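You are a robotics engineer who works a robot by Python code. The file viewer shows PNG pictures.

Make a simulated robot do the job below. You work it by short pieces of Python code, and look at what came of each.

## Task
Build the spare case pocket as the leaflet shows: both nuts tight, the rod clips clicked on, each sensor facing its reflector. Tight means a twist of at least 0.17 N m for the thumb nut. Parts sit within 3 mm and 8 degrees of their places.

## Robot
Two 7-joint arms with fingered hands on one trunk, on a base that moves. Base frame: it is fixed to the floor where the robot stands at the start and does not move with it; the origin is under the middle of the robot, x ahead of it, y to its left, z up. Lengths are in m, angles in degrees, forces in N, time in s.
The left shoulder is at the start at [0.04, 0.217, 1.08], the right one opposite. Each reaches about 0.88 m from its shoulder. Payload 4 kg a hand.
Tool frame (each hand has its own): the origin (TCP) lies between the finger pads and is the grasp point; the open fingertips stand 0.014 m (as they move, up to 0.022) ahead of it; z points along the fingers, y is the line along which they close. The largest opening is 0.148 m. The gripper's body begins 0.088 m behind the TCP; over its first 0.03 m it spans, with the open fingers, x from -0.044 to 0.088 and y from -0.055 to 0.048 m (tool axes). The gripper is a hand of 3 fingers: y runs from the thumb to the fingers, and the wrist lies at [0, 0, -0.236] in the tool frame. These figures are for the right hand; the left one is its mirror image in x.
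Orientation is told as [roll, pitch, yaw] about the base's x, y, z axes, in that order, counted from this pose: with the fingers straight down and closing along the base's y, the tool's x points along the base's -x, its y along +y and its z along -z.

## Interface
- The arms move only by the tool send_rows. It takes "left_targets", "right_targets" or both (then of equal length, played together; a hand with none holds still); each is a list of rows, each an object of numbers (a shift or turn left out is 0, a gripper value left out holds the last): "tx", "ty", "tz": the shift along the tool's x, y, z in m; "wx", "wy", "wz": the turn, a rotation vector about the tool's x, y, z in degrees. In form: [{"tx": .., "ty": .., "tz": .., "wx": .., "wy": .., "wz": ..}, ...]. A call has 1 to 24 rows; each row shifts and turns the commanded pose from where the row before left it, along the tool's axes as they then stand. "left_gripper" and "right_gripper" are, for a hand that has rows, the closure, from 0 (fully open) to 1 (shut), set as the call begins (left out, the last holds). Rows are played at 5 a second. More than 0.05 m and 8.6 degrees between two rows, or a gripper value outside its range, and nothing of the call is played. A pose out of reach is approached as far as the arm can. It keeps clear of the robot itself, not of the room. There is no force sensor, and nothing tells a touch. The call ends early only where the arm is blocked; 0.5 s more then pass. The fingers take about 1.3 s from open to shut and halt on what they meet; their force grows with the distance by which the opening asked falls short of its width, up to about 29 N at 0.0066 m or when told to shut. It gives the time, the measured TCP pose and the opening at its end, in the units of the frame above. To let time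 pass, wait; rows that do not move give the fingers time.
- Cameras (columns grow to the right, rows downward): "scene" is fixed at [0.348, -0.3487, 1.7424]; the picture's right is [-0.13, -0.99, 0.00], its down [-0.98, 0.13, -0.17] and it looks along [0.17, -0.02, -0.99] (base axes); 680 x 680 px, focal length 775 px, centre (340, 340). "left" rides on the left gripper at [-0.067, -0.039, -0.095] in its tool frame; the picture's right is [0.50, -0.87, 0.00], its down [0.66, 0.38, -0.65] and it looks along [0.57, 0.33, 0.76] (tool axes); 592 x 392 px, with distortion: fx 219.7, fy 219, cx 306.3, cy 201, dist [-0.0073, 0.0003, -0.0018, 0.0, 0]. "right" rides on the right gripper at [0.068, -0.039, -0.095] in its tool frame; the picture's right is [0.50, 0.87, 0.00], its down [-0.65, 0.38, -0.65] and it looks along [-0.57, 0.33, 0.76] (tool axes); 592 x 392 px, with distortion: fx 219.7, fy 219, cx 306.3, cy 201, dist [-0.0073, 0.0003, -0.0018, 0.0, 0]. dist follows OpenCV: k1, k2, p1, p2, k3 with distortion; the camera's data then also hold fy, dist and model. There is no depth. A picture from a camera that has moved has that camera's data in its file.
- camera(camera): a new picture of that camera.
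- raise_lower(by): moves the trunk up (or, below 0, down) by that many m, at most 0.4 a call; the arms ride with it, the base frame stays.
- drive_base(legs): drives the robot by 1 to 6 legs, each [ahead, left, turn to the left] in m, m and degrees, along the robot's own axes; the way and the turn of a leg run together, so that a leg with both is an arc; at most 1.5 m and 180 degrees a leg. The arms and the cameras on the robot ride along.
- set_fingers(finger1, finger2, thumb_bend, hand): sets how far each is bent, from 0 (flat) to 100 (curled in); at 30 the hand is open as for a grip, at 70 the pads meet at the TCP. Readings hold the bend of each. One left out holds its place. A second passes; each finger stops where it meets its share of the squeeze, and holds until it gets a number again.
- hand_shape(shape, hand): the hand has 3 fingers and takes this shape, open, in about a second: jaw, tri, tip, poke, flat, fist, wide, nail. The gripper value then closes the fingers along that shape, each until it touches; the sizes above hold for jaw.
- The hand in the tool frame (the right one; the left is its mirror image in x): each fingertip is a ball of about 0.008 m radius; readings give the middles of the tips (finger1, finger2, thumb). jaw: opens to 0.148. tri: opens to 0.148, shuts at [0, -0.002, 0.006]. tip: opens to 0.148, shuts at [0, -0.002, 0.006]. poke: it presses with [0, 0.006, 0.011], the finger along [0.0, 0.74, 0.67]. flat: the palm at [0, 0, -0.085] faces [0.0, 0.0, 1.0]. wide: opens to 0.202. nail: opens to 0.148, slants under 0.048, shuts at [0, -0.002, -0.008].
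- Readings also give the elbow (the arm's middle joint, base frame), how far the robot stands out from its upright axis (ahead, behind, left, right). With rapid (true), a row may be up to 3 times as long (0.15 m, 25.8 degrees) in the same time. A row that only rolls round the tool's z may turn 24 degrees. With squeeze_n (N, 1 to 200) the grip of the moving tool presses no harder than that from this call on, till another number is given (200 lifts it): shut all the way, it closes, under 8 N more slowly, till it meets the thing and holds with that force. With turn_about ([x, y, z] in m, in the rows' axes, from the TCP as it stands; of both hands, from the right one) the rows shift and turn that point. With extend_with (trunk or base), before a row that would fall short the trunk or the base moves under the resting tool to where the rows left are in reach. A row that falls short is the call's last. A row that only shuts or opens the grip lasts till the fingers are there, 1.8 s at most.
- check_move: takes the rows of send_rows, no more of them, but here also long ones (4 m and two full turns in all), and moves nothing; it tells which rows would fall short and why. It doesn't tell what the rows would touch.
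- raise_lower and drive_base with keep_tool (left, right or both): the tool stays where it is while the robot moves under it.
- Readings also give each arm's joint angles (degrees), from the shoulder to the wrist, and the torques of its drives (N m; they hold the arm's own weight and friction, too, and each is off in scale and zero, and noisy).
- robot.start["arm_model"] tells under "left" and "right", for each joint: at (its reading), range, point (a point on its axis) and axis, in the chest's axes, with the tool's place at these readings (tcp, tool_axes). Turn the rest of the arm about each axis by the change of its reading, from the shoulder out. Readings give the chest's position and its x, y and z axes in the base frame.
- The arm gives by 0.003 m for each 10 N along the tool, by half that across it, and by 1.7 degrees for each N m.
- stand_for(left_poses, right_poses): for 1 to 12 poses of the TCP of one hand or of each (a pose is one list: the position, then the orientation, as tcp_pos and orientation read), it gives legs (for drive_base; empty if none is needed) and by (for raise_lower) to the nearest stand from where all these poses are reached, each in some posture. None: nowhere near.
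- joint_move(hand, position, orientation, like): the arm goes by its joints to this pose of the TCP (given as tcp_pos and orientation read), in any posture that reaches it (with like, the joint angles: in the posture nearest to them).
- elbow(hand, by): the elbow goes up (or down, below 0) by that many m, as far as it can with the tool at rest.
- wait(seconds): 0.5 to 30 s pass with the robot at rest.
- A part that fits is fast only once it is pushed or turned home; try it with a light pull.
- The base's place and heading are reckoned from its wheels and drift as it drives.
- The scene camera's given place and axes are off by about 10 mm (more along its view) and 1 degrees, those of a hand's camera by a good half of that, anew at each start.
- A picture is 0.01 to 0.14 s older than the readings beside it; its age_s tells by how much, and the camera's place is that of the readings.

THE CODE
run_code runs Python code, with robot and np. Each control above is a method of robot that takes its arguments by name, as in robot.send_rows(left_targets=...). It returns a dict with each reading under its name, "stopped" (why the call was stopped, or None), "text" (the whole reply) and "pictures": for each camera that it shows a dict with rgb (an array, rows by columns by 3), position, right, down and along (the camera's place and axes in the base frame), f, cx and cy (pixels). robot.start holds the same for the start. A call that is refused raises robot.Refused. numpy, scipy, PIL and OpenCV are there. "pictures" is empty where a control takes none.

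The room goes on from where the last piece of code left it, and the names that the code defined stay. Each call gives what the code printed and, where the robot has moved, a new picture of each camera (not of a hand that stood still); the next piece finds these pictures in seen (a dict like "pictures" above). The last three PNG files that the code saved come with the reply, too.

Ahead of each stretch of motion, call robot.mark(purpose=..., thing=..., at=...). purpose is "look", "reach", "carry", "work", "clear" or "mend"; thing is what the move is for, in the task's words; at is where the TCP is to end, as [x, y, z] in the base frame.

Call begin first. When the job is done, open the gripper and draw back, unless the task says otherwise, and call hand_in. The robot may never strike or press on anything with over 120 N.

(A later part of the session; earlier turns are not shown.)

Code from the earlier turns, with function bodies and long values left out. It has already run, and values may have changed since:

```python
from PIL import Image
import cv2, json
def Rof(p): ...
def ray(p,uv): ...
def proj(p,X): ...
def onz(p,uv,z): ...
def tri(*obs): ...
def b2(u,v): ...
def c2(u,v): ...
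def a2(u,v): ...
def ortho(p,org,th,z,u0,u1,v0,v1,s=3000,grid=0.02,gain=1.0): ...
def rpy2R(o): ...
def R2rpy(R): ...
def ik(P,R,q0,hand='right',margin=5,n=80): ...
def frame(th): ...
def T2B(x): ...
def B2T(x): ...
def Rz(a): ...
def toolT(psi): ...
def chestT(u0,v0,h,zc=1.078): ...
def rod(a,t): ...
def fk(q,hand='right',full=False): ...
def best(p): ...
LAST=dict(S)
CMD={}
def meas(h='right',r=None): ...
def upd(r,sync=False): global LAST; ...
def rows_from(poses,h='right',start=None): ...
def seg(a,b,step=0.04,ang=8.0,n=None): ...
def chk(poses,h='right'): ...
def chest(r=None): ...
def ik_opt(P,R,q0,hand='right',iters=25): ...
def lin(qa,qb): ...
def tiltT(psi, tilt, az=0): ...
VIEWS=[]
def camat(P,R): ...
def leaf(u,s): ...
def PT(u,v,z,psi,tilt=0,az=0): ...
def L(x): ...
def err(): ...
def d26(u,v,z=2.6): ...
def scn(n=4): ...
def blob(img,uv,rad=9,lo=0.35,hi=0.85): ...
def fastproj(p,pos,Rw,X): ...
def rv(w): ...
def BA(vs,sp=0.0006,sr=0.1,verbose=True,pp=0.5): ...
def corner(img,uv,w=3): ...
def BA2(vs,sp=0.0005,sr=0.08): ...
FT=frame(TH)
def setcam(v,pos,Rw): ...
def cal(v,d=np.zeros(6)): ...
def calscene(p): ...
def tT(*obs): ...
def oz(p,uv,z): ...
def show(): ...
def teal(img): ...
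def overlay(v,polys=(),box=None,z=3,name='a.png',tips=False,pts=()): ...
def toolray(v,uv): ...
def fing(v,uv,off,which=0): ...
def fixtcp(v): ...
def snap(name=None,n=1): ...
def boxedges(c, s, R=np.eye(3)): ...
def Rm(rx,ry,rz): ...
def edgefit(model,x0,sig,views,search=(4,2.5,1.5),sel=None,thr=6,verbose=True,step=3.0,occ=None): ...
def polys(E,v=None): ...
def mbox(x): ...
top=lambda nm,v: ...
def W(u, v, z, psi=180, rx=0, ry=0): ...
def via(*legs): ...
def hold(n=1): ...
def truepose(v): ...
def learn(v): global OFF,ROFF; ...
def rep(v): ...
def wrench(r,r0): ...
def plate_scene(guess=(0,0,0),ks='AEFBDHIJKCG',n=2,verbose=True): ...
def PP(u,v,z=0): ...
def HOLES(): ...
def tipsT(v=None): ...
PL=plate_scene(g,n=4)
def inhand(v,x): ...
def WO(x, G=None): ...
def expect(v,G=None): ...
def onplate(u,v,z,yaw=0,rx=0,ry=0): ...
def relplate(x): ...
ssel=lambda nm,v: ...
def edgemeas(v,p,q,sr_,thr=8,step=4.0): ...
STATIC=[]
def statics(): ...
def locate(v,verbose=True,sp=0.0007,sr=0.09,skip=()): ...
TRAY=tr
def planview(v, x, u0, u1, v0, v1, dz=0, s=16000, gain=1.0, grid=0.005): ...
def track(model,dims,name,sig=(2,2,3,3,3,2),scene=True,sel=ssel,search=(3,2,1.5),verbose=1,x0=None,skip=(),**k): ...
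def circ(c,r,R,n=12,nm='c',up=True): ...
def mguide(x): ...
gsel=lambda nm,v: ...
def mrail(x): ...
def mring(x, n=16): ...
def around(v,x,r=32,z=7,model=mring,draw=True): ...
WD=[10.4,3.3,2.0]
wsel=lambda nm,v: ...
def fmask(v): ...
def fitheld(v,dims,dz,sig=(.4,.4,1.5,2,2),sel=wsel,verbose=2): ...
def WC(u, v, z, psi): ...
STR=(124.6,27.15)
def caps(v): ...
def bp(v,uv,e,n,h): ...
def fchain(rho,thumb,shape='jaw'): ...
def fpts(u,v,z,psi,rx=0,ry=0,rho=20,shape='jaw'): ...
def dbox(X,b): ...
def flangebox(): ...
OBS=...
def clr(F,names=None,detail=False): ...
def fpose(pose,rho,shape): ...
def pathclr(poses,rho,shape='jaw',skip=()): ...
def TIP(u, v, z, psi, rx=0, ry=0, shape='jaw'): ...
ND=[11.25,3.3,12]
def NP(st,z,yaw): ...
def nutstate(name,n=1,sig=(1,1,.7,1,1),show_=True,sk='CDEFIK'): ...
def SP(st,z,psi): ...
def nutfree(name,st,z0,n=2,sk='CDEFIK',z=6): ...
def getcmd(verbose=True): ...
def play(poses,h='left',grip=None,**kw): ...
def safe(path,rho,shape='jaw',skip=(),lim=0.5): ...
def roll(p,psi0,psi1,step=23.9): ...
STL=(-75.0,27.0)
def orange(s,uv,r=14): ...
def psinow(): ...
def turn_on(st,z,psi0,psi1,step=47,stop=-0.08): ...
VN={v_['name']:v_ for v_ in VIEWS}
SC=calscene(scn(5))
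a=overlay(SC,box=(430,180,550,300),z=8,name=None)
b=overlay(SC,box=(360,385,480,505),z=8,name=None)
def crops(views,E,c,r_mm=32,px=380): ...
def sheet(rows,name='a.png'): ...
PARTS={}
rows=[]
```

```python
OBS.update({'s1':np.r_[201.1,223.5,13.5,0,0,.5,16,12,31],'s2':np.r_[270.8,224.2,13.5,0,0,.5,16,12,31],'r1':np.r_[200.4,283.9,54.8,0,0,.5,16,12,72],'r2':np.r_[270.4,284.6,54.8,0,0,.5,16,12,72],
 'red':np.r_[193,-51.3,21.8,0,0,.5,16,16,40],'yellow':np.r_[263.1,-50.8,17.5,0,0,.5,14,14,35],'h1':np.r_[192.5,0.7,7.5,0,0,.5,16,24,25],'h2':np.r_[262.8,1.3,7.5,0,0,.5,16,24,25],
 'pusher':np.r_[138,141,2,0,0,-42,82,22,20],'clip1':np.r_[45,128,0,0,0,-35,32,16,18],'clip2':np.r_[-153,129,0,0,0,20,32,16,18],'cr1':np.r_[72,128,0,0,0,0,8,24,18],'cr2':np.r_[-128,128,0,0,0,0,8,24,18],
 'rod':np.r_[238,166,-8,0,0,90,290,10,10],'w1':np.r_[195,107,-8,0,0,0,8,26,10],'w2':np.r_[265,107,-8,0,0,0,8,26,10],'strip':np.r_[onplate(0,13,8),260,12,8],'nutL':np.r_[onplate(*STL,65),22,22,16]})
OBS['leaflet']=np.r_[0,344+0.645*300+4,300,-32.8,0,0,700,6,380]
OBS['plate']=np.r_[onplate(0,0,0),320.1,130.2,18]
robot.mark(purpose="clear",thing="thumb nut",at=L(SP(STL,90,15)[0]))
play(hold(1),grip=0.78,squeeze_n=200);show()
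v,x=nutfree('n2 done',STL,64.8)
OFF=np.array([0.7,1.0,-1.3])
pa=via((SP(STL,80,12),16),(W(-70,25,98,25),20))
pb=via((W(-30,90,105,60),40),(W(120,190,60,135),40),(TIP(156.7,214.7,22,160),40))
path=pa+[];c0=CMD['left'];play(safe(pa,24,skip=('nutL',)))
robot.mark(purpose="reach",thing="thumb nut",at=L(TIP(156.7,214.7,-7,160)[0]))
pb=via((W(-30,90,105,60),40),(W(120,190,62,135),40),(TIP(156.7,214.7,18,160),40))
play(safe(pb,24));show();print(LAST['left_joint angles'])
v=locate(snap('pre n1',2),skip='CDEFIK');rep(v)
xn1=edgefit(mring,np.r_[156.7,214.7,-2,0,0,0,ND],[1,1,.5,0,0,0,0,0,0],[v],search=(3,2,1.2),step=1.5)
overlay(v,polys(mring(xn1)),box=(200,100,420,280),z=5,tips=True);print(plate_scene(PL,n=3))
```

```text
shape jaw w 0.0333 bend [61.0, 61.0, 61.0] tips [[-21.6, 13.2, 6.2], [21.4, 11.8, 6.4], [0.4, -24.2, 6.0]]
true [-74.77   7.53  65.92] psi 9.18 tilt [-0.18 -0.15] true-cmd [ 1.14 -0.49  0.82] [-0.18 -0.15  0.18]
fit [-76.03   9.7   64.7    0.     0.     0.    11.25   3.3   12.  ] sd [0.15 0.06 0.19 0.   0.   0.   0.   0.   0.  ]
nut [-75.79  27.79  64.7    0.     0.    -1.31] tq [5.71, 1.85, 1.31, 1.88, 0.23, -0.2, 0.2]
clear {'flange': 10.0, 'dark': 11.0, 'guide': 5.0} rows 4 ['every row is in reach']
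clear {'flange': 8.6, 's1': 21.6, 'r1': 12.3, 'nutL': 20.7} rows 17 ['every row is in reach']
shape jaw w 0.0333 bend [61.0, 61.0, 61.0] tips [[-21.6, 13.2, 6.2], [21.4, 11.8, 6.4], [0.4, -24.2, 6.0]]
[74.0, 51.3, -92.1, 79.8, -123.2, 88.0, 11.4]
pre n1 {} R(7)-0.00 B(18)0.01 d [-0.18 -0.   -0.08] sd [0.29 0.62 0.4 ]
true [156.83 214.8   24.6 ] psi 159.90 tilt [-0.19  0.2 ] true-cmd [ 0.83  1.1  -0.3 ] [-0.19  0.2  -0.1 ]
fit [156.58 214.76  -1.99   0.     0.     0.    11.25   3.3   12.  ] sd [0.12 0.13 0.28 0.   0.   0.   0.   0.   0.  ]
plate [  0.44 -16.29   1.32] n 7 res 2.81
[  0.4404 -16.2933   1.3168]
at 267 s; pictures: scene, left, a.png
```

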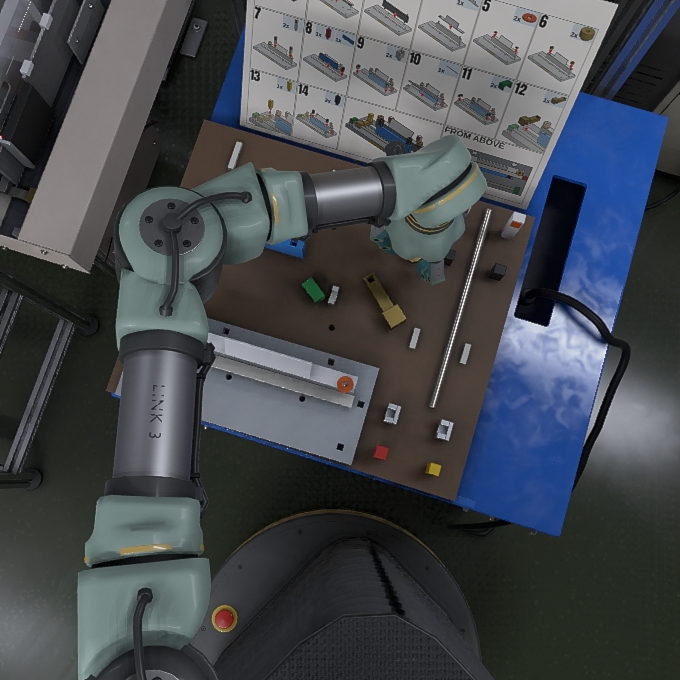

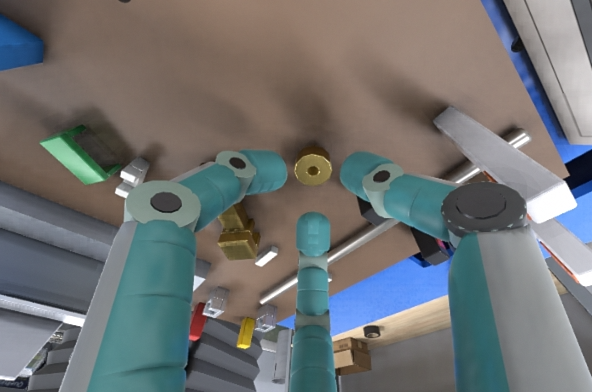

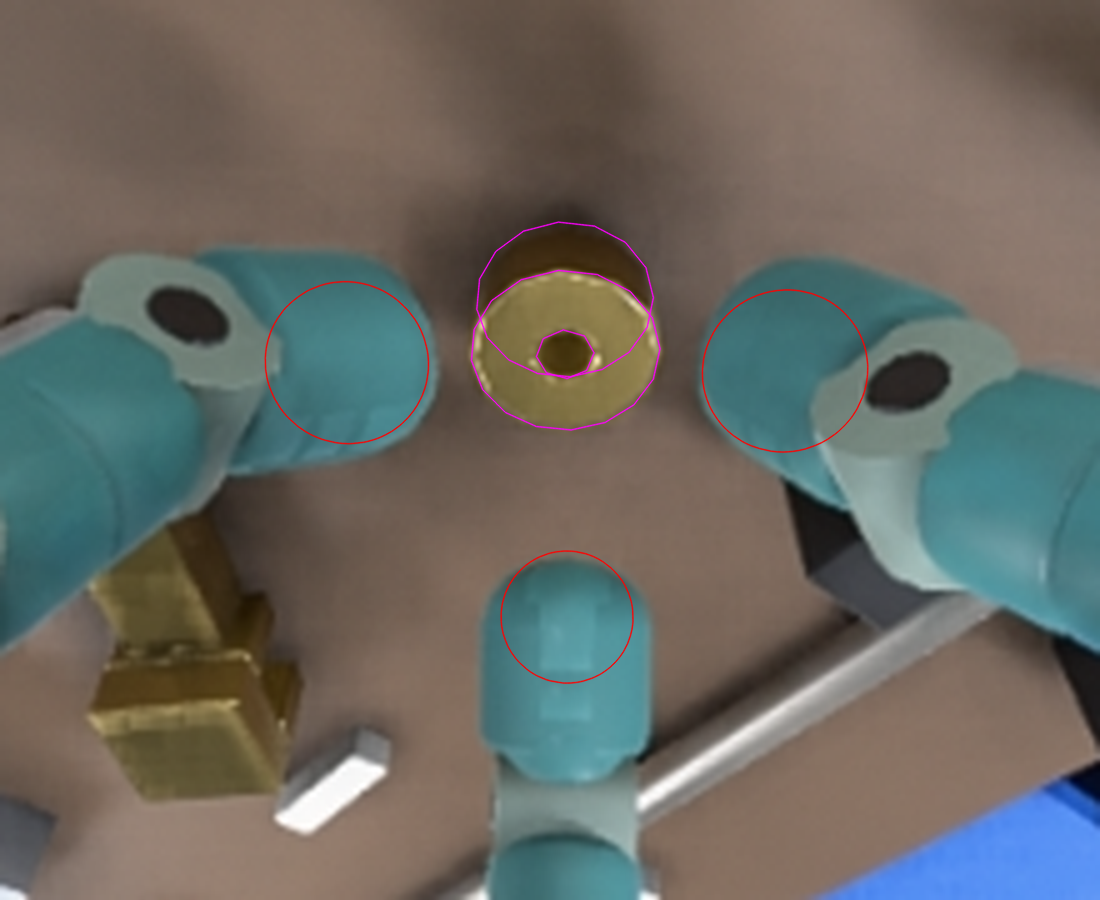

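```python
learn(v);ROFF=np.zeros(3);OFF[2]=-0.9
play(safe(via((TIP(156.6,214.75,-7,160),9)),24))
play(hold(1),grip=1.0,squeeze_n=10);show()
robot.mark(purpose="carry",thing="thumb nut",at=L(SP(STR,72,290)[0]))
play(safe(via((TIP(156.6,214.7,8,160),8),(TIP(152,200,45,170),25)),17));show()
v=locate(snap('n1 up',2),skip='CDEFIK');rep(v);p,psi,w=truepose(v)
x=edgefit(mring,np.r_[p[0],p[1],p[2]-0.8,0,0,0,ND],[.4,.4,1.5,2,2,0,0,0,0],[v],search=(3,2,1.2),step=1.5)
overlay(v,polys(mring(x)),box=(240,120,390,250),z=6);GRIP=inhand(v,x);print(GRIP[0])
for pe in (280,290,300,320,340,355):
    path=via((W(135,100,100,(170+pe)/2),40),(SP(STR,92,pe),40));print(pe,len(path),chk(path[:24],'left').split('\n')[0],clr(fpose(SP(STR,68,pe),17,'jaw'),['flange'],True))
```

```text
clear {'s1': 21.0, 'r1': 10.0, 'pusher': 23.3} rows 3 ['every row is in reach']
shape jaw w 0.0197 bend [66.0, 65.0, 65.0] tips [[-13.3, 8.8, 5.7], [13.8, 9.4, 4.6], [-0.2, -16.7, 5.5]]
clear {'s1': 20.8, 'r1': 13.4} rows 4 ['every row is in reach']
shape jaw w 0.02 bend [66.0, 65.0, 65.0] tips [[-13.3, 8.8, 5.7], [13.8, 9.4, 4.6], [0.2, -17.0, 6.0]]
n1 up {'H': 0.0, 't3': 0.16} B(24)0.02 d [ 0.1   0.62 -0.5 ] sd [0.24 0.51 0.42]
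true [150.99 199.47  49.81] psi 170.01 tilt [-0.06  0.29] true-cmd [-0.19  0.58 -1.69] [-0.06  0.29  0.01]
fit [152.65 199.17  49.36  -1.78  -1.57   0.    11.25   3.3   12.  ] sd [0.18 0.14 0.3  0.67 0.6  0.   0.   0.   0.  ]
[1.6873 0.0147 0.4471]
280 14 every row is in reach {'flange': [48.2, 44.0, 7.4]}
290 16 every row is in reach {'flange': [50.0, 41.5, 13.1]}
300 16 every row is in reach {'flange': [51.4, 38.7, 18.4]}
320 18 every row is in reach {'flange': [53.0, 31.6, 26.6]}
340 20 left hand would fall short: row 19, 20 (row 19: joint 5, 7 at its end (1 is at the shoulder); short by 0.007 m and 6.0 degrees; another posture of the arm reaches the last pose; with extend_with the robot looks for a place from which the rows are in reach) {'flange': [53.1, 18.9, 32.8]}
355 22 left hand would fall short: row 19, 20, 21, 22 (row 19: joint 5, 7 at its end (1 is at the shoulder); short by 0.003 m and 3.0 degrees; another posture of the arm reaches the last pose; with extend_with the robot looks for a place from which the rows are in reach) {'flange': [52.0, 8.9, 37.2]}
at 270 s; pictures: scene, left, a.png
```

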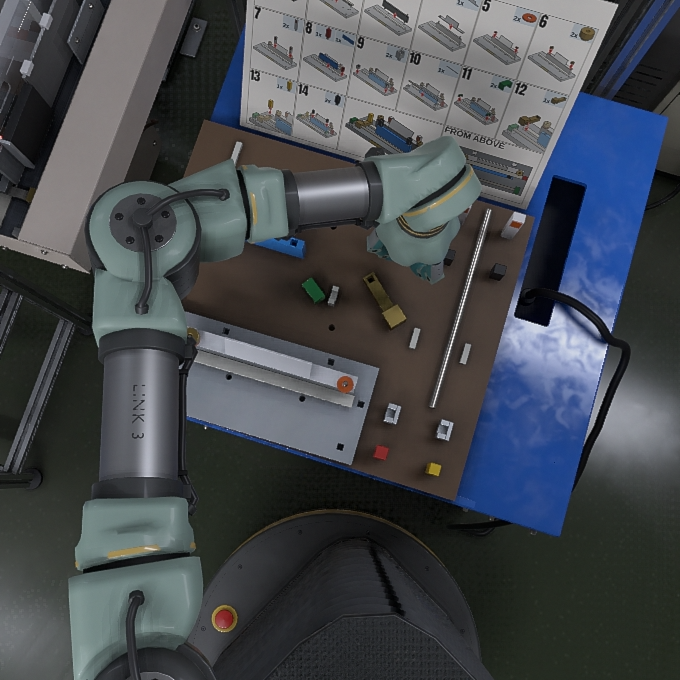

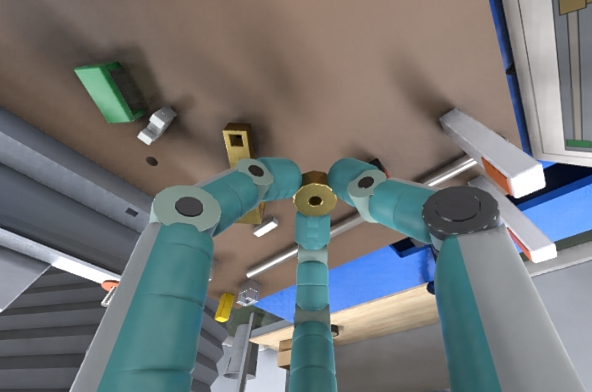

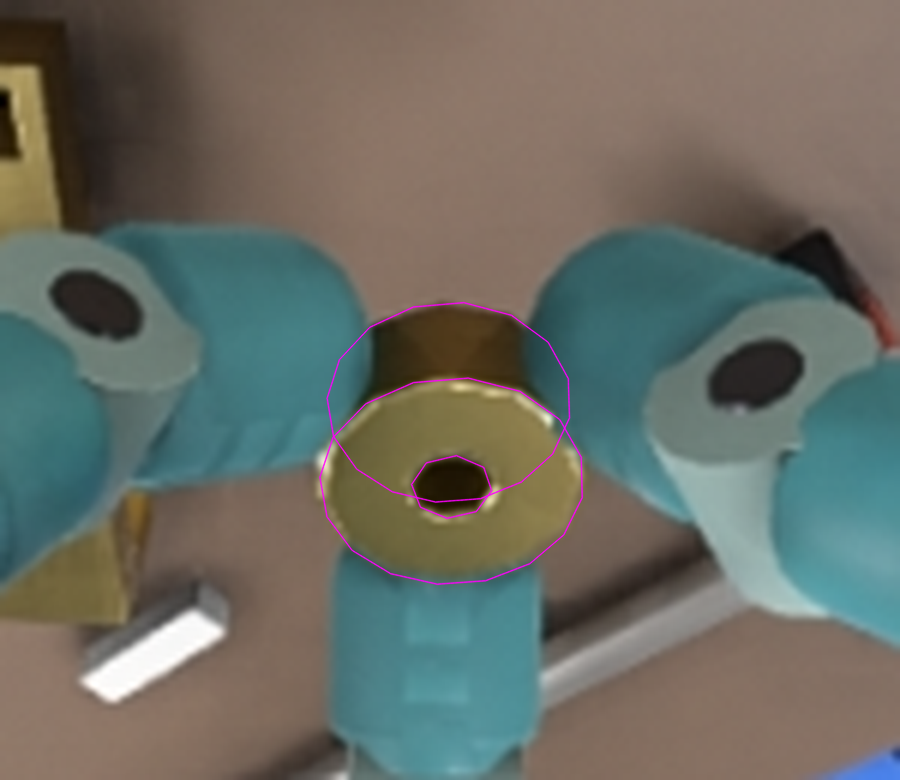

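```python
OFF=np.array([0.5,1.0,-1.3]);STR=(124.7,27.0)
GRIP=(GRIP[0],np.eye(3))
def expectR(v):
    P,R=v['true'];return np.r_[B2T(P)*1e3+FT.T@R@GRIP[0],0,0,0]
path=via((W(140,110,98,235),40),(W(128,30,100,295),40),(WC(*PP(*STR,84),312),12))
play(safe(path,17));print(LAST['left_joint angles'],LAST['left_elbow'],LAST['left_joint torques'])
v=locate(snap('n1 over',2),skip='CDEFIK');rep(v);xe=expectR(v);print('expect',relplate(xe))
x=edgefit(mring,np.r_[xe,ND],[.7,.7,.5,1.5,1.5,0,0,0,0],[v],search=(2,1.2),step=1.5);print(relplate(x))
overlay(v,polys(mring(x))+[[PP(*STR,50),PP(*STR,64)]]+polys(circ(PP(*STR,49.3),10.4,np.eye(3),16,'w')),box=(240,100,390,250),z=7);
```

```text
clear {'flange': 23.6, 'guide': 23.0} rows 18 ['every row is in reach']
[35.2, 62.1, -43.0, 133.0, -155.2, 127.7, 172.7] [0.522, -0.1056, 1.0116] [11.21, 7.76, 1.86, 2.25, 0.1, -0.15, 0.17]
n1 over {'t2': 2.27} R(24)0.01 B(3)0.19 d [0.01 1.8  1.28] sd [0.15 0.39 0.57]
true [125.17  13.88  87.73] psi 311.80 tilt [-0.2   0.16] true-cmd [0.12 2.66 1.98] [-0.2   0.16 -0.2 ]
expect [124.36  28.67  87.28   0.     0.    -1.31]
fit [123.71  15.66  86.31   0.53   1.53   0.    11.25   3.3   12.  ] sd [0.08 0.23 0.31 0.57 0.93 0.   0.   0.   0.  ]
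[124.03  29.19  86.31   0.53   1.53  -1.31]
at 275 s; pictures: scene, left, a.png
```

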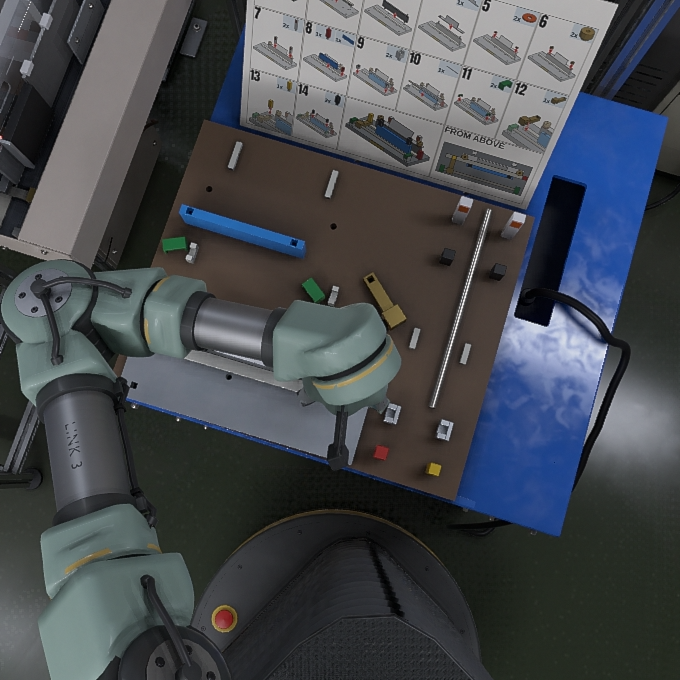

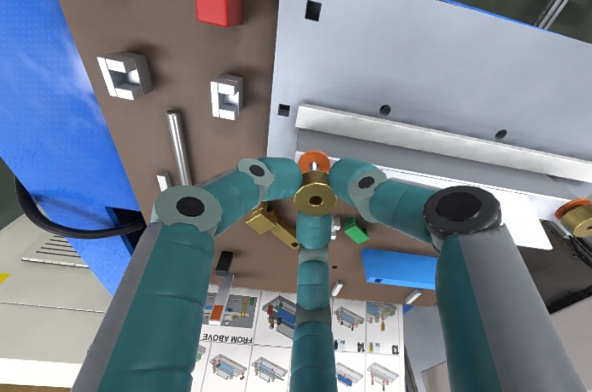

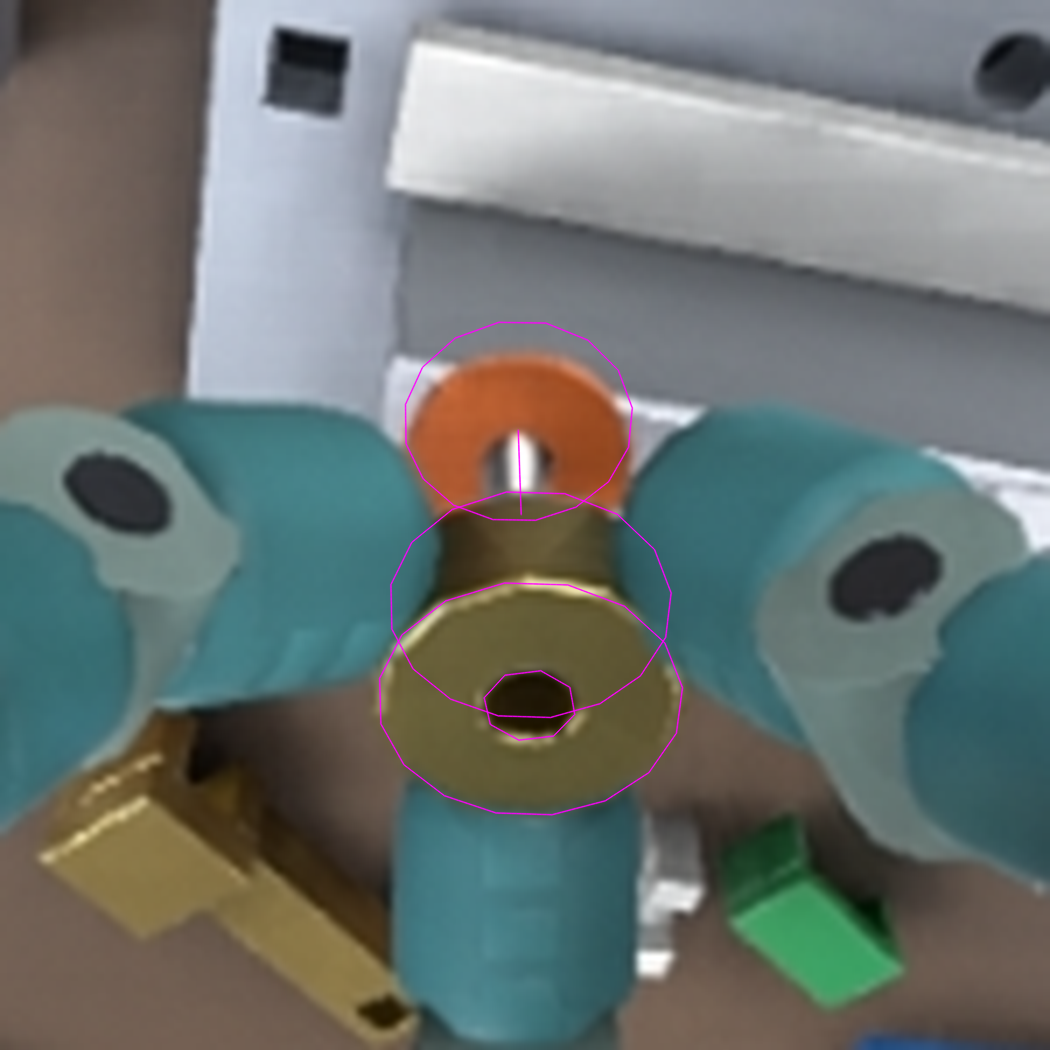

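```python
v=locate(v,skip=('t2','B','H','G'));rep(v);xe=expectR(v);print('expect',relplate(xe))
x=edgefit(mring,np.r_[xe,ND],[.7,.7,.5,1.5,1.5,0,0,0,0],[v],search=(2,1.2),step=1.5);print(relplate(x))
xw=edgefit(mring,np.r_[PP(*STR,49.5),0,0,0,WD],[1.5,1.5,.3,0,0,0,0,0,0],[v],sel=wsel,search=(2.5,1.2),step=1.5);print('washer',relplate(xw))
overlay(v,polys(mring(x))+[[PP(*STR,50),PP(*STR,64)]]+polys(circ(PP(*STR,49.5),10.4,np.eye(3),16,'w')),box=(240,100,390,250),z=7);
```

```text
n1 over {'E': 1.31, 'F': 0.27, 'I': 0.13} F(13)0.01 R(24)-0.11 d [ 0.05 -0.14 -1.72] sd [0.13 0.15 0.19]
true [125.21  11.95  84.73] psi 311.87 tilt [-0.25 -0.06] true-cmd [ 0.16  0.73 -1.02] [-0.25 -0.06 -0.13]
expect [124.36  26.73  84.28   0.     0.    -1.31]
fit [123.75  13.73  83.29   0.63   1.31   0.    11.25   3.3   12.  ] sd [0.08 0.24 0.31 0.59 0.94 0.   0.   0.   0.  ]
[124.02  27.26  83.29   0.63   1.31  -1.31]
fit [124.34  13.62  49.54   0.     0.     0.    10.4    3.3    2.  ] sd [0.07 0.16 0.28 0.   0.   0.   0.   0.   0.  ]
washer [124.61  27.14  49.54   0.     0.    -1.31]
at 275 s; pictures: a.png
```

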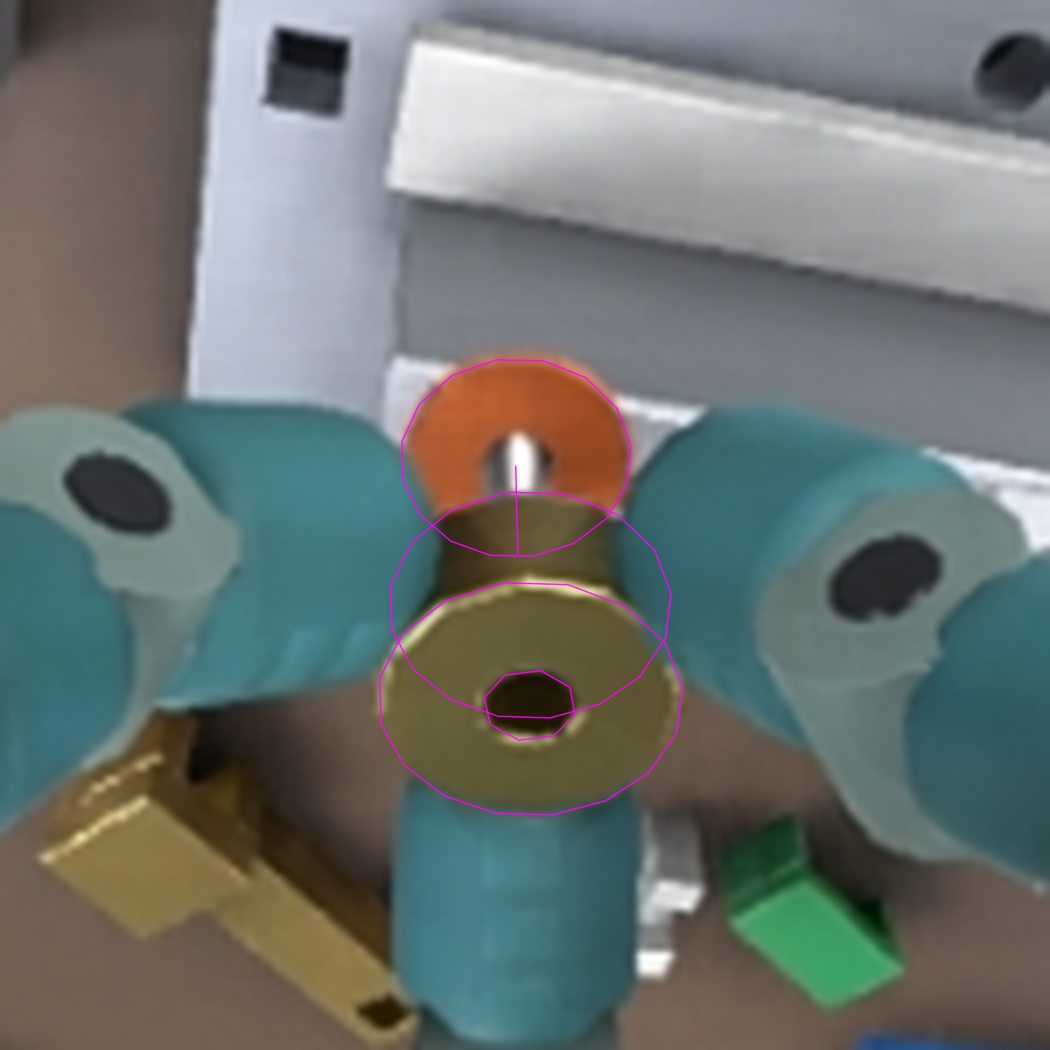

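```python
learn(v);ROFF=np.zeros(3);SK=('t2','B','H','G')
q=PP(124.65,27.1)[:2]+(B2T(v['true'][0])*1e3-x[:3])[:2]+np.array([0.15,0.4]);print(q-PP(124.65,27.1)[:2])
play(safe(via((W(*q,80.5,312),5),(W(*q,71.5,312),2.3)),17));T0=LAST['left_joint torques']
def nutR(name,sk=SK):
    v=locate(snap(name,2),skip=sk,verbose=True);rep(v);xe=expectR(v)
    x=edgefit(mring,np.r_[xe,ND],[.7,.7,1,1,1,0,0,0,0],[v],search=(2.5,1.2),step=1.5,verbose=0);print('expect',relplate(xe),'\nnut   ',relplate(x),'tq',LAST['left_joint torques'])
    overlay(v,polys(mring(x)),box=(240,110,390,250),z=6);return v,x
v,x=nutR('n1 on')
```

```text
[ 1.6152 -1.3803]
clear {'dark': 14.5, 'guide': 10.0} rows 5 ['every row is in reach']
n1 on {'E': 0.17, 'F': 1.43, 'I': 0.05, 't3': 1.9} F(16)0.01 R(23)-0.00 L(3)1.17 d [ 0.52  0.05 -0.11] sd [0.09 0.13 0.17]
true [126.95  13.44  71.55] psi 311.94 tilt [-0.09  0.44] true-cmd [ 1.11  1.96 -0.96] [-0.09  0.44 -0.06]
expect [126.12  28.19  71.11   0.     0.    -1.31] 
nut    [125.6   28.24  70.68   0.19   0.92  -1.31] tq [10.76, 7.16, 0.89, 2.47, 0.5, -0.16, 0.21]
at 276 s; pictures: scene, left, a.png
```

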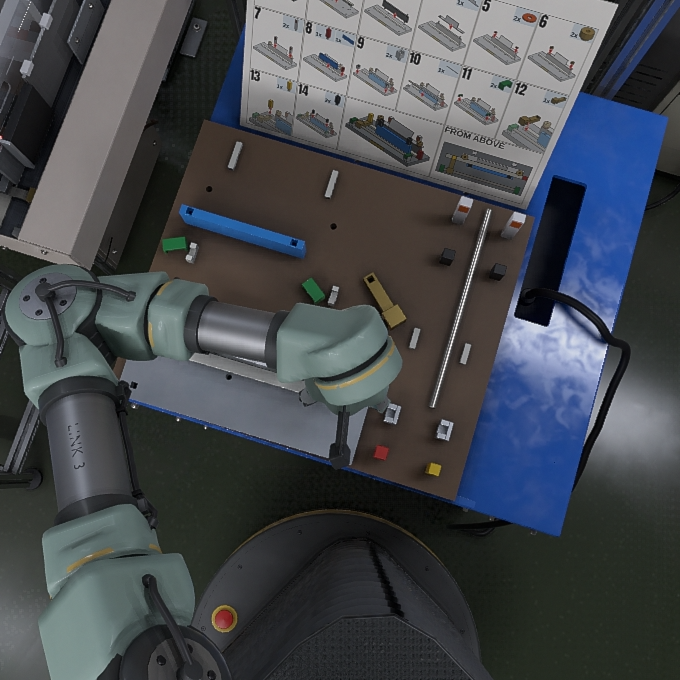

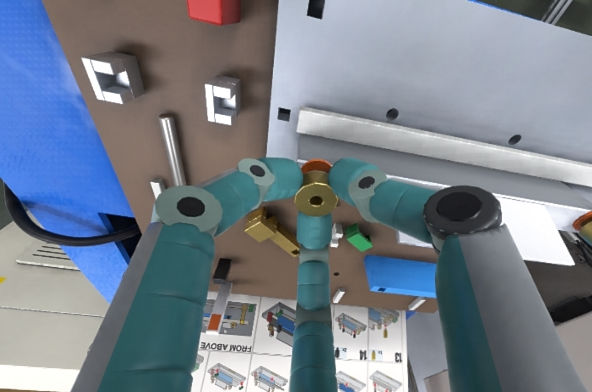

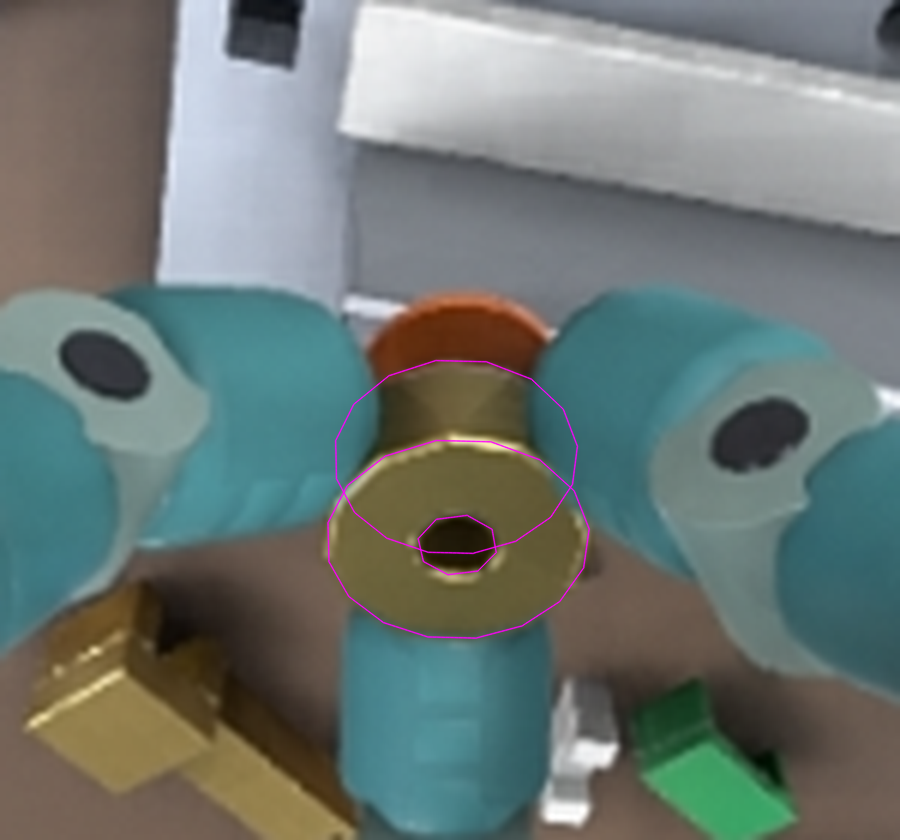

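```python
OFF=np.array([0.8,1.4,-1.0]);STR=(124.7,27.0)
robot.mark(purpose="work",thing="thumb nut",at=L(SP(STR,68,166)[0]))
play(safe(via((SP(STR,68.5,312),1.5)),17));print(wrench(LAST,T0))
for pe in (160,163,166,170):print(pe,clr(fpose(SP(STR,67,pe),17,'jaw'),['flange'],True),clr(fpose(SP(STR,67,pe),23,'jaw'),['flange'],True))
v,x=nutR('n1 on2')
play(safe(roll(PP(*STR,68.5),312,166),17));show();print(LAST['left_joint angles'],LAST['left_elbow'])
v,x=nutR('n1 s1',sk=('t2','E','F'))
```

```text
clear {'flange': 23.9, 'dark': 11.2, 'guide': 7.2} rows 3 ['every row is in reach']
(array([-5.3,  0.5,  2.5]), array([-0.23,  2.68,  0.34, -0.16, -0.27,  0.19, -0.02]))
160 {'flange': [5.2, 48.3, 44.1]} {'flange': [3.0, 53.0, 47.7]}
163 {'flange': [6.8, 48.9, 43.4]} {'flange': [4.9, 53.7, 46.8]}
166 {'flange': [8.4, 49.4, 42.6]} {'flange': [6.7, 54.4, 45.8]}
170 {'flange': [10.5, 50.0, 41.6]} {'flange': [9.2, 55.2, 44.5]}
n1 on2 {'E': 0.05, 'I': 0.15, 't3': 1.36} F(14)-0.00 R(23)-0.14 d [-0.49 -0.89 -0.55] sd [0.12 0.13 0.19]
true [125.22  13.99  69.19] psi 311.84 tilt [-0.27  0.13] true-cmd [ 1.59  1.9  -0.31] [-0.27  0.13 -0.16]
expect [124.42  28.77  68.74   0.     0.    -1.31] 
nut    [124.4   28.65  67.96  -1.02   1.53  -1.31] tq [10.53, 9.84, 1.23, 2.31, 0.23, 0.03, 0.19]
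clear {'flange': 1.4, 'dark': 10.8, 'guide': 7.0} rows 7 ['every row is in reach']
shape jaw w 0.0203 bend [66.0, 66.0, 64.0] tips [[-14.0, 8.7, 5.2], [14.9, 7.3, 4.5], [-0.3, -17.2, 4.6]]
[55.0, 67.7, -72.1, 131.8, -143.1, 106.1, 42.5] [0.5382, -0.1059, 1.0682]
n1 s1 {'H': 0.15} R(14)-0.01 B(26)0.13 d [ 1.2  -0.01  0.42] sd [0.15 0.1  0.31]
true [124.69  12.99  69.  ] psi 165.96 tilt [-0.09  0.27] true-cmd [ 1.06  0.91 -0.5 ] [-0.09  0.27 -0.04]
expect [126.57  26.04  68.54   0.     0.    -1.31] 
nut    [126.35  26.5   67.95  -1.18  -0.88  -1.31] tq [13.07, 3.54, 2.29, 2.36, 0.31, -0.28, 0.1]
at 279 s; pictures: scene, left, a.png
```

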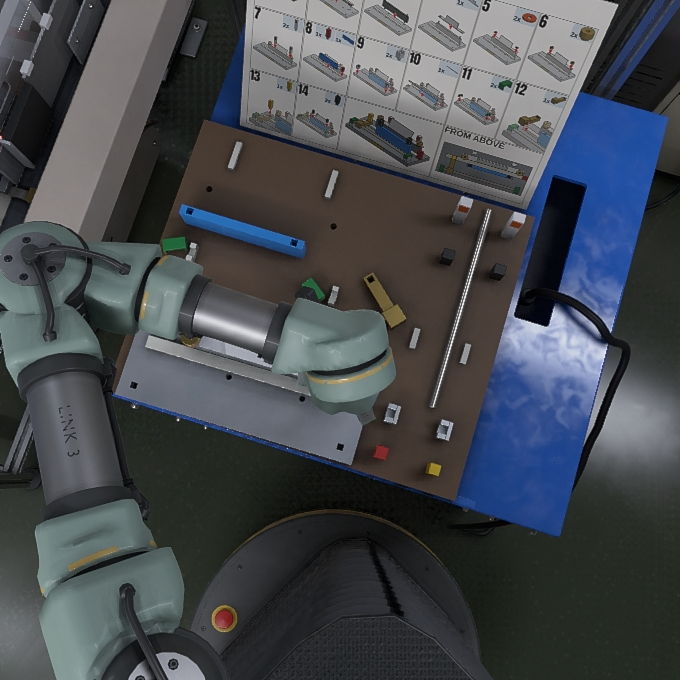

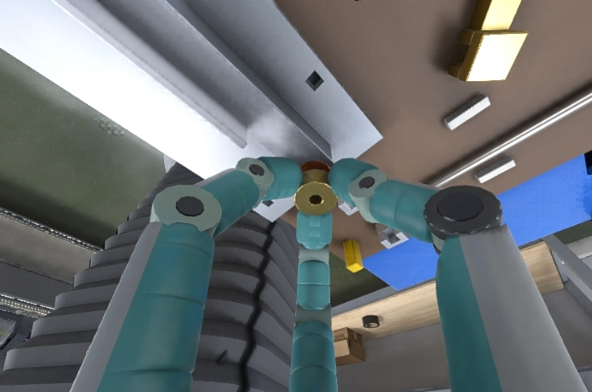

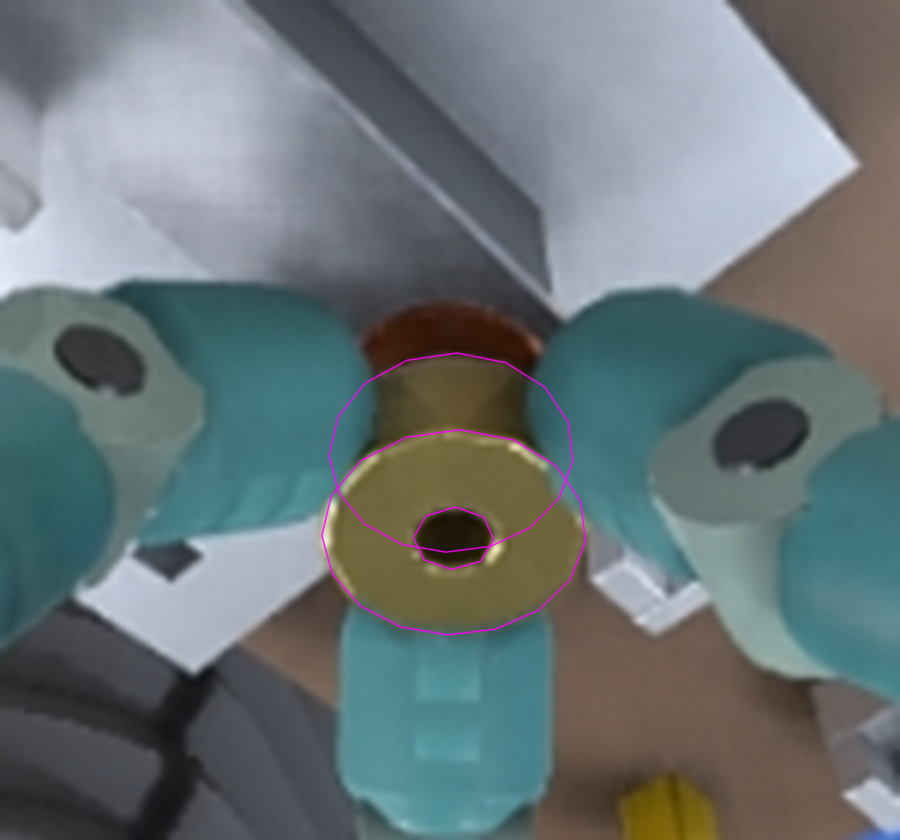

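```python
OFF=np.array([1.1,1.3,-0.8]);REF2=[];PS=166
def strokeR(z,p1=161,sq=12,name='n1 g'):
    global PS
    play(hold(1),grip=0.80,squeeze_n=200)
    path=via((SP(STR,74.5,PS+4),9))+roll(PP(*STR,74.5),PS+4,308)+[SP(STR,z+0.6,312)];play(safe(path,23,lim=0.3))
    v=snap(name,1);REF2.append(v)
    play(hold(1),grip=1.0,squeeze_n=sq)
    play(safe([SP(STR,z,308)]+roll(PP(*STR,z),308,p1),17,lim=0.3));PS=p1
    print('tq7',LAST['left_joint torques'][6],'psi',round(psinow(),1),(np.array(LAST['left_fingertips'])*1e3).round(1)[:,:2].tolist(),LAST['left_elbow'])
    return LAST['left_joint torques'][6]
for z in (68.4,68.2,68.0,67.8):
    if strokeR(z)<0.0:break
Image.fromarray(np.hstack([overlay(v_,box=(283,140,347,225),z=7,name=None) for v_ in REF2])).save('a.png');print(plate_scene(PL,n=3))
```

```text
clear {'flange': 1.8, 'dark': 13.5, 'guide': 9.6} rows 8 ['every row is in reach']
clear {'flange': 1.4, 'dark': 10.7, 'guide': 6.9} rows 8 ['every row is in reach']
tq7 0.1 psi 160.9 [[-13.8, 8.3], [15.1, 8.2], [0.3, -15.8]] [0.5424, -0.1077, 1.0639]
clear {'flange': 1.8, 'dark': 13.3, 'guide': 9.4} rows 8 ['every row is in reach']
clear {'flange': 1.3, 'dark': 10.5, 'guide': 6.7} rows 8 ['every row is in reach']
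tq7 0.24 psi 161.1 [[-14.0, 7.3], [14.8, 8.6], [0.2, -15.9]] [0.5429, -0.1115, 1.065]
clear {'flange': 1.8, 'dark': 13.1, 'guide': 9.3} rows 8 ['every row is in reach']
clear {'flange': 1.1, 'dark': 10.3, 'guide': 6.5} rows 8 ['every row is in reach']
tq7 0.13 psi 161.0 [[-14.3, 8.0], [13.6, 8.3], [-0.1, -16.3]] [0.5398, -0.1081, 1.0634]
clear {'flange': 1.8, 'dark': 12.9, 'guide': 9.1} rows 8 ['every row is in reach']
clear {'flange': 1.0, 'dark': 10.1, 'guide': 6.3} rows 8 ['every row is in reach']
tq7 0.12 psi 160.7 [[-15.7, 7.9], [14.9, 8.5], [0.4, -16.2]] [0.5421, -0.1083, 1.0657]
plate [  0.41 -16.24   1.34] n 4 res 0.36
[  0.4096 -16.2413   1.3442]
at 308 s; pictures: scene, left, a.png
```

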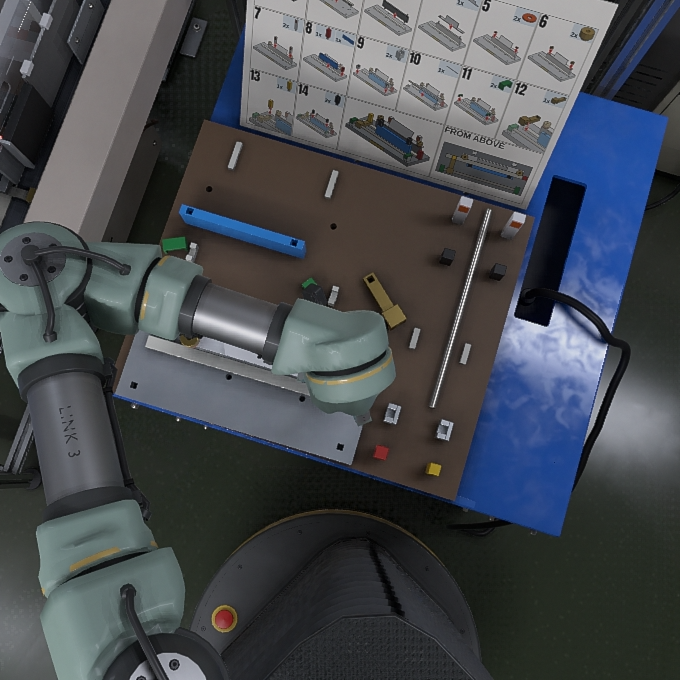

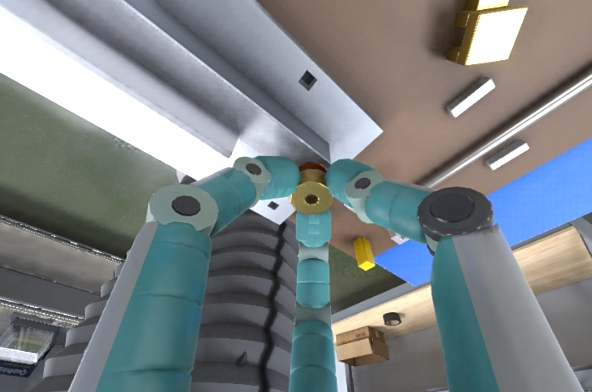

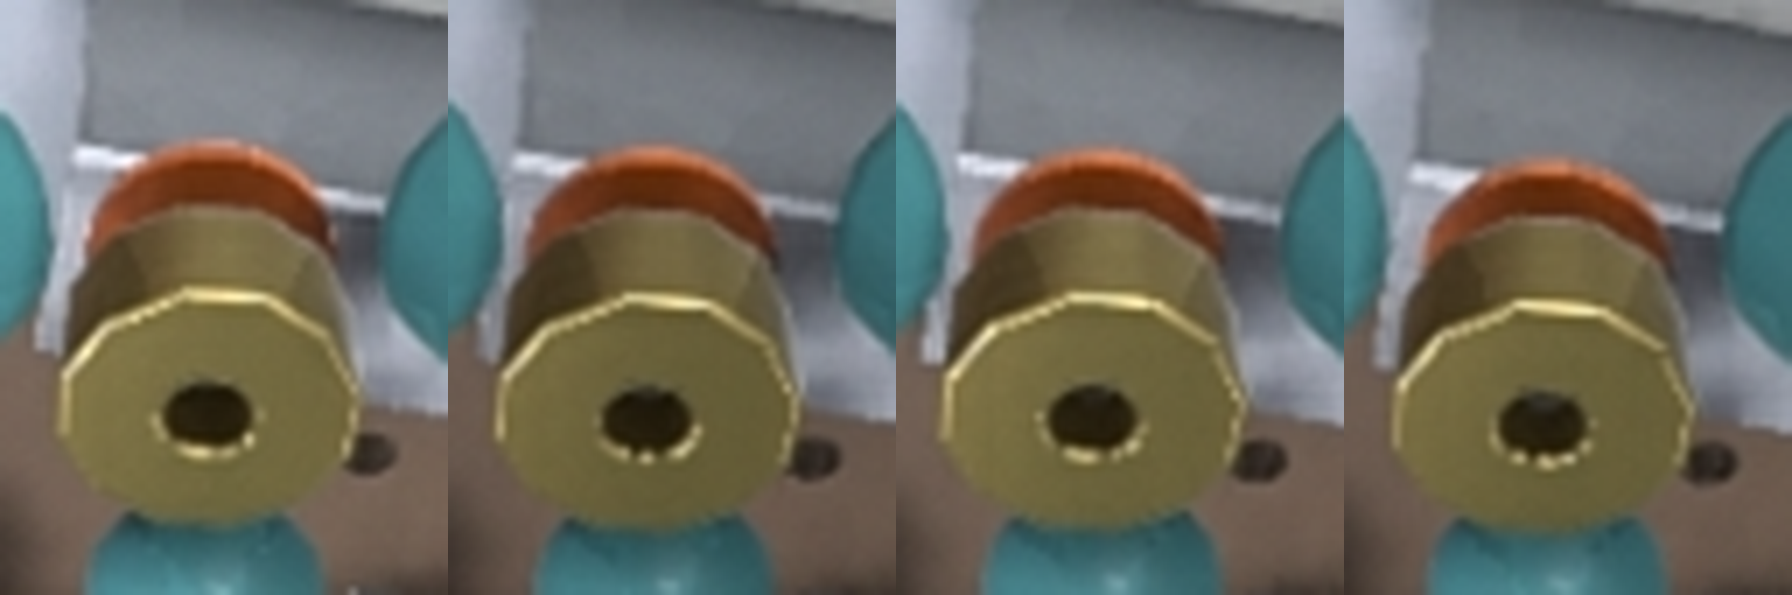

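```python
for z in (67.6,67.4,67.3,67.2,67.1):
    if strokeR(z)<0.0:break
Image.fromarray(np.hstack([overlay(v_,box=(283,140,347,225),z=6,name=None) for v_ in REF2[-5:]])).save('a.png');print(len(REF2))
v,x=nutfree('n1 s',STR,64.8,sk=('t2','E','F'));Image.fromarray(np.hstack([overlay(v_,box=(283,140,347,225),z=5,name=None) for v_ in REF2[-5:]+[v]])).save('b.png')
```

```text
clear {'flange': 1.8, 'dark': 12.8, 'guide': 8.9} rows 8 ['every row is in reach']
clear {'flange': 0.8, 'dark': 9.9, 'guide': 6.1} rows 8 ['every row is in reach']
tq7 0.14 psi 160.8 [[-14.2, 9.4], [13.6, 8.1], [0.1, -16.4]] [0.5395, -0.1092, 1.0668]
clear {'flange': 1.8, 'dark': 12.6, 'guide': 8.7} rows 8 ['every row is in reach']
clear {'flange': 0.7, 'dark': 9.7, 'guide': 5.9} rows 8 ['every row is in reach']
tq7 0.12 psi 160.9 [[-13.6, 6.9], [15.1, 8.4], [-0.7, -16.5]] [0.5421, -0.1082, 1.0649]
clear {'flange': 1.8, 'dark': 12.5, 'guide': 8.6} rows 8 ['every row is in reach']
clear {'flange': 0.6, 'dark': 9.6, 'guide': 5.8} rows 8 ['every row is in reach']
tq7 0.18 psi 160.5 [[-15.1, 8.2], [13.5, 6.6], [-0.3, -15.7]] [0.5412, -0.1061, 1.0614]
clear {'flange': 1.8, 'dark': 12.4, 'guide': 8.6} rows 8 ['every row is in reach']
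clear {'flange': 0.5, 'dark': 9.5, 'guide': 5.7} rows 8 ['every row is in reach']
tq7 0.16 psi 160.7 [[-14.0, 7.9], [14.6, 7.7], [0.4, -16.0]] [0.5394, -0.1085, 1.0661]
clear {'flange': 1.8, 'dark': 12.3, 'guide': 8.5} rows 8 ['every row is in reach']
clear {'flange': 0.4, 'dark': 9.4, 'guide': 5.6} rows 8 ['every row is in reach']
tq7 0.14 psi 160.9 [[-12.8, 9.0], [16.3, 7.2], [0.6, -15.5]] [0.5431, -0.1086, 1.0638]
9
true [124.53  13.26  67.01] psi 160.88 tilt [0.01 0.09] true-cmd [ 1.19  1.08 -0.89] [ 0.01  0.09 -0.12]
fit [124.11  13.49  64.72   0.     0.     0.    11.25   3.3   12.  ] sd [0.25 0.3  0.46 0.   0.   0.   0.   0.   0.  ]
nut [124.38  27.02  64.72   0.     0.    -1.31] tq [11.55, 5.58, 0.94, 2.8, 0.52, -0.16, 0.14]
at 343 s; pictures: scene, a.png, b.png
```

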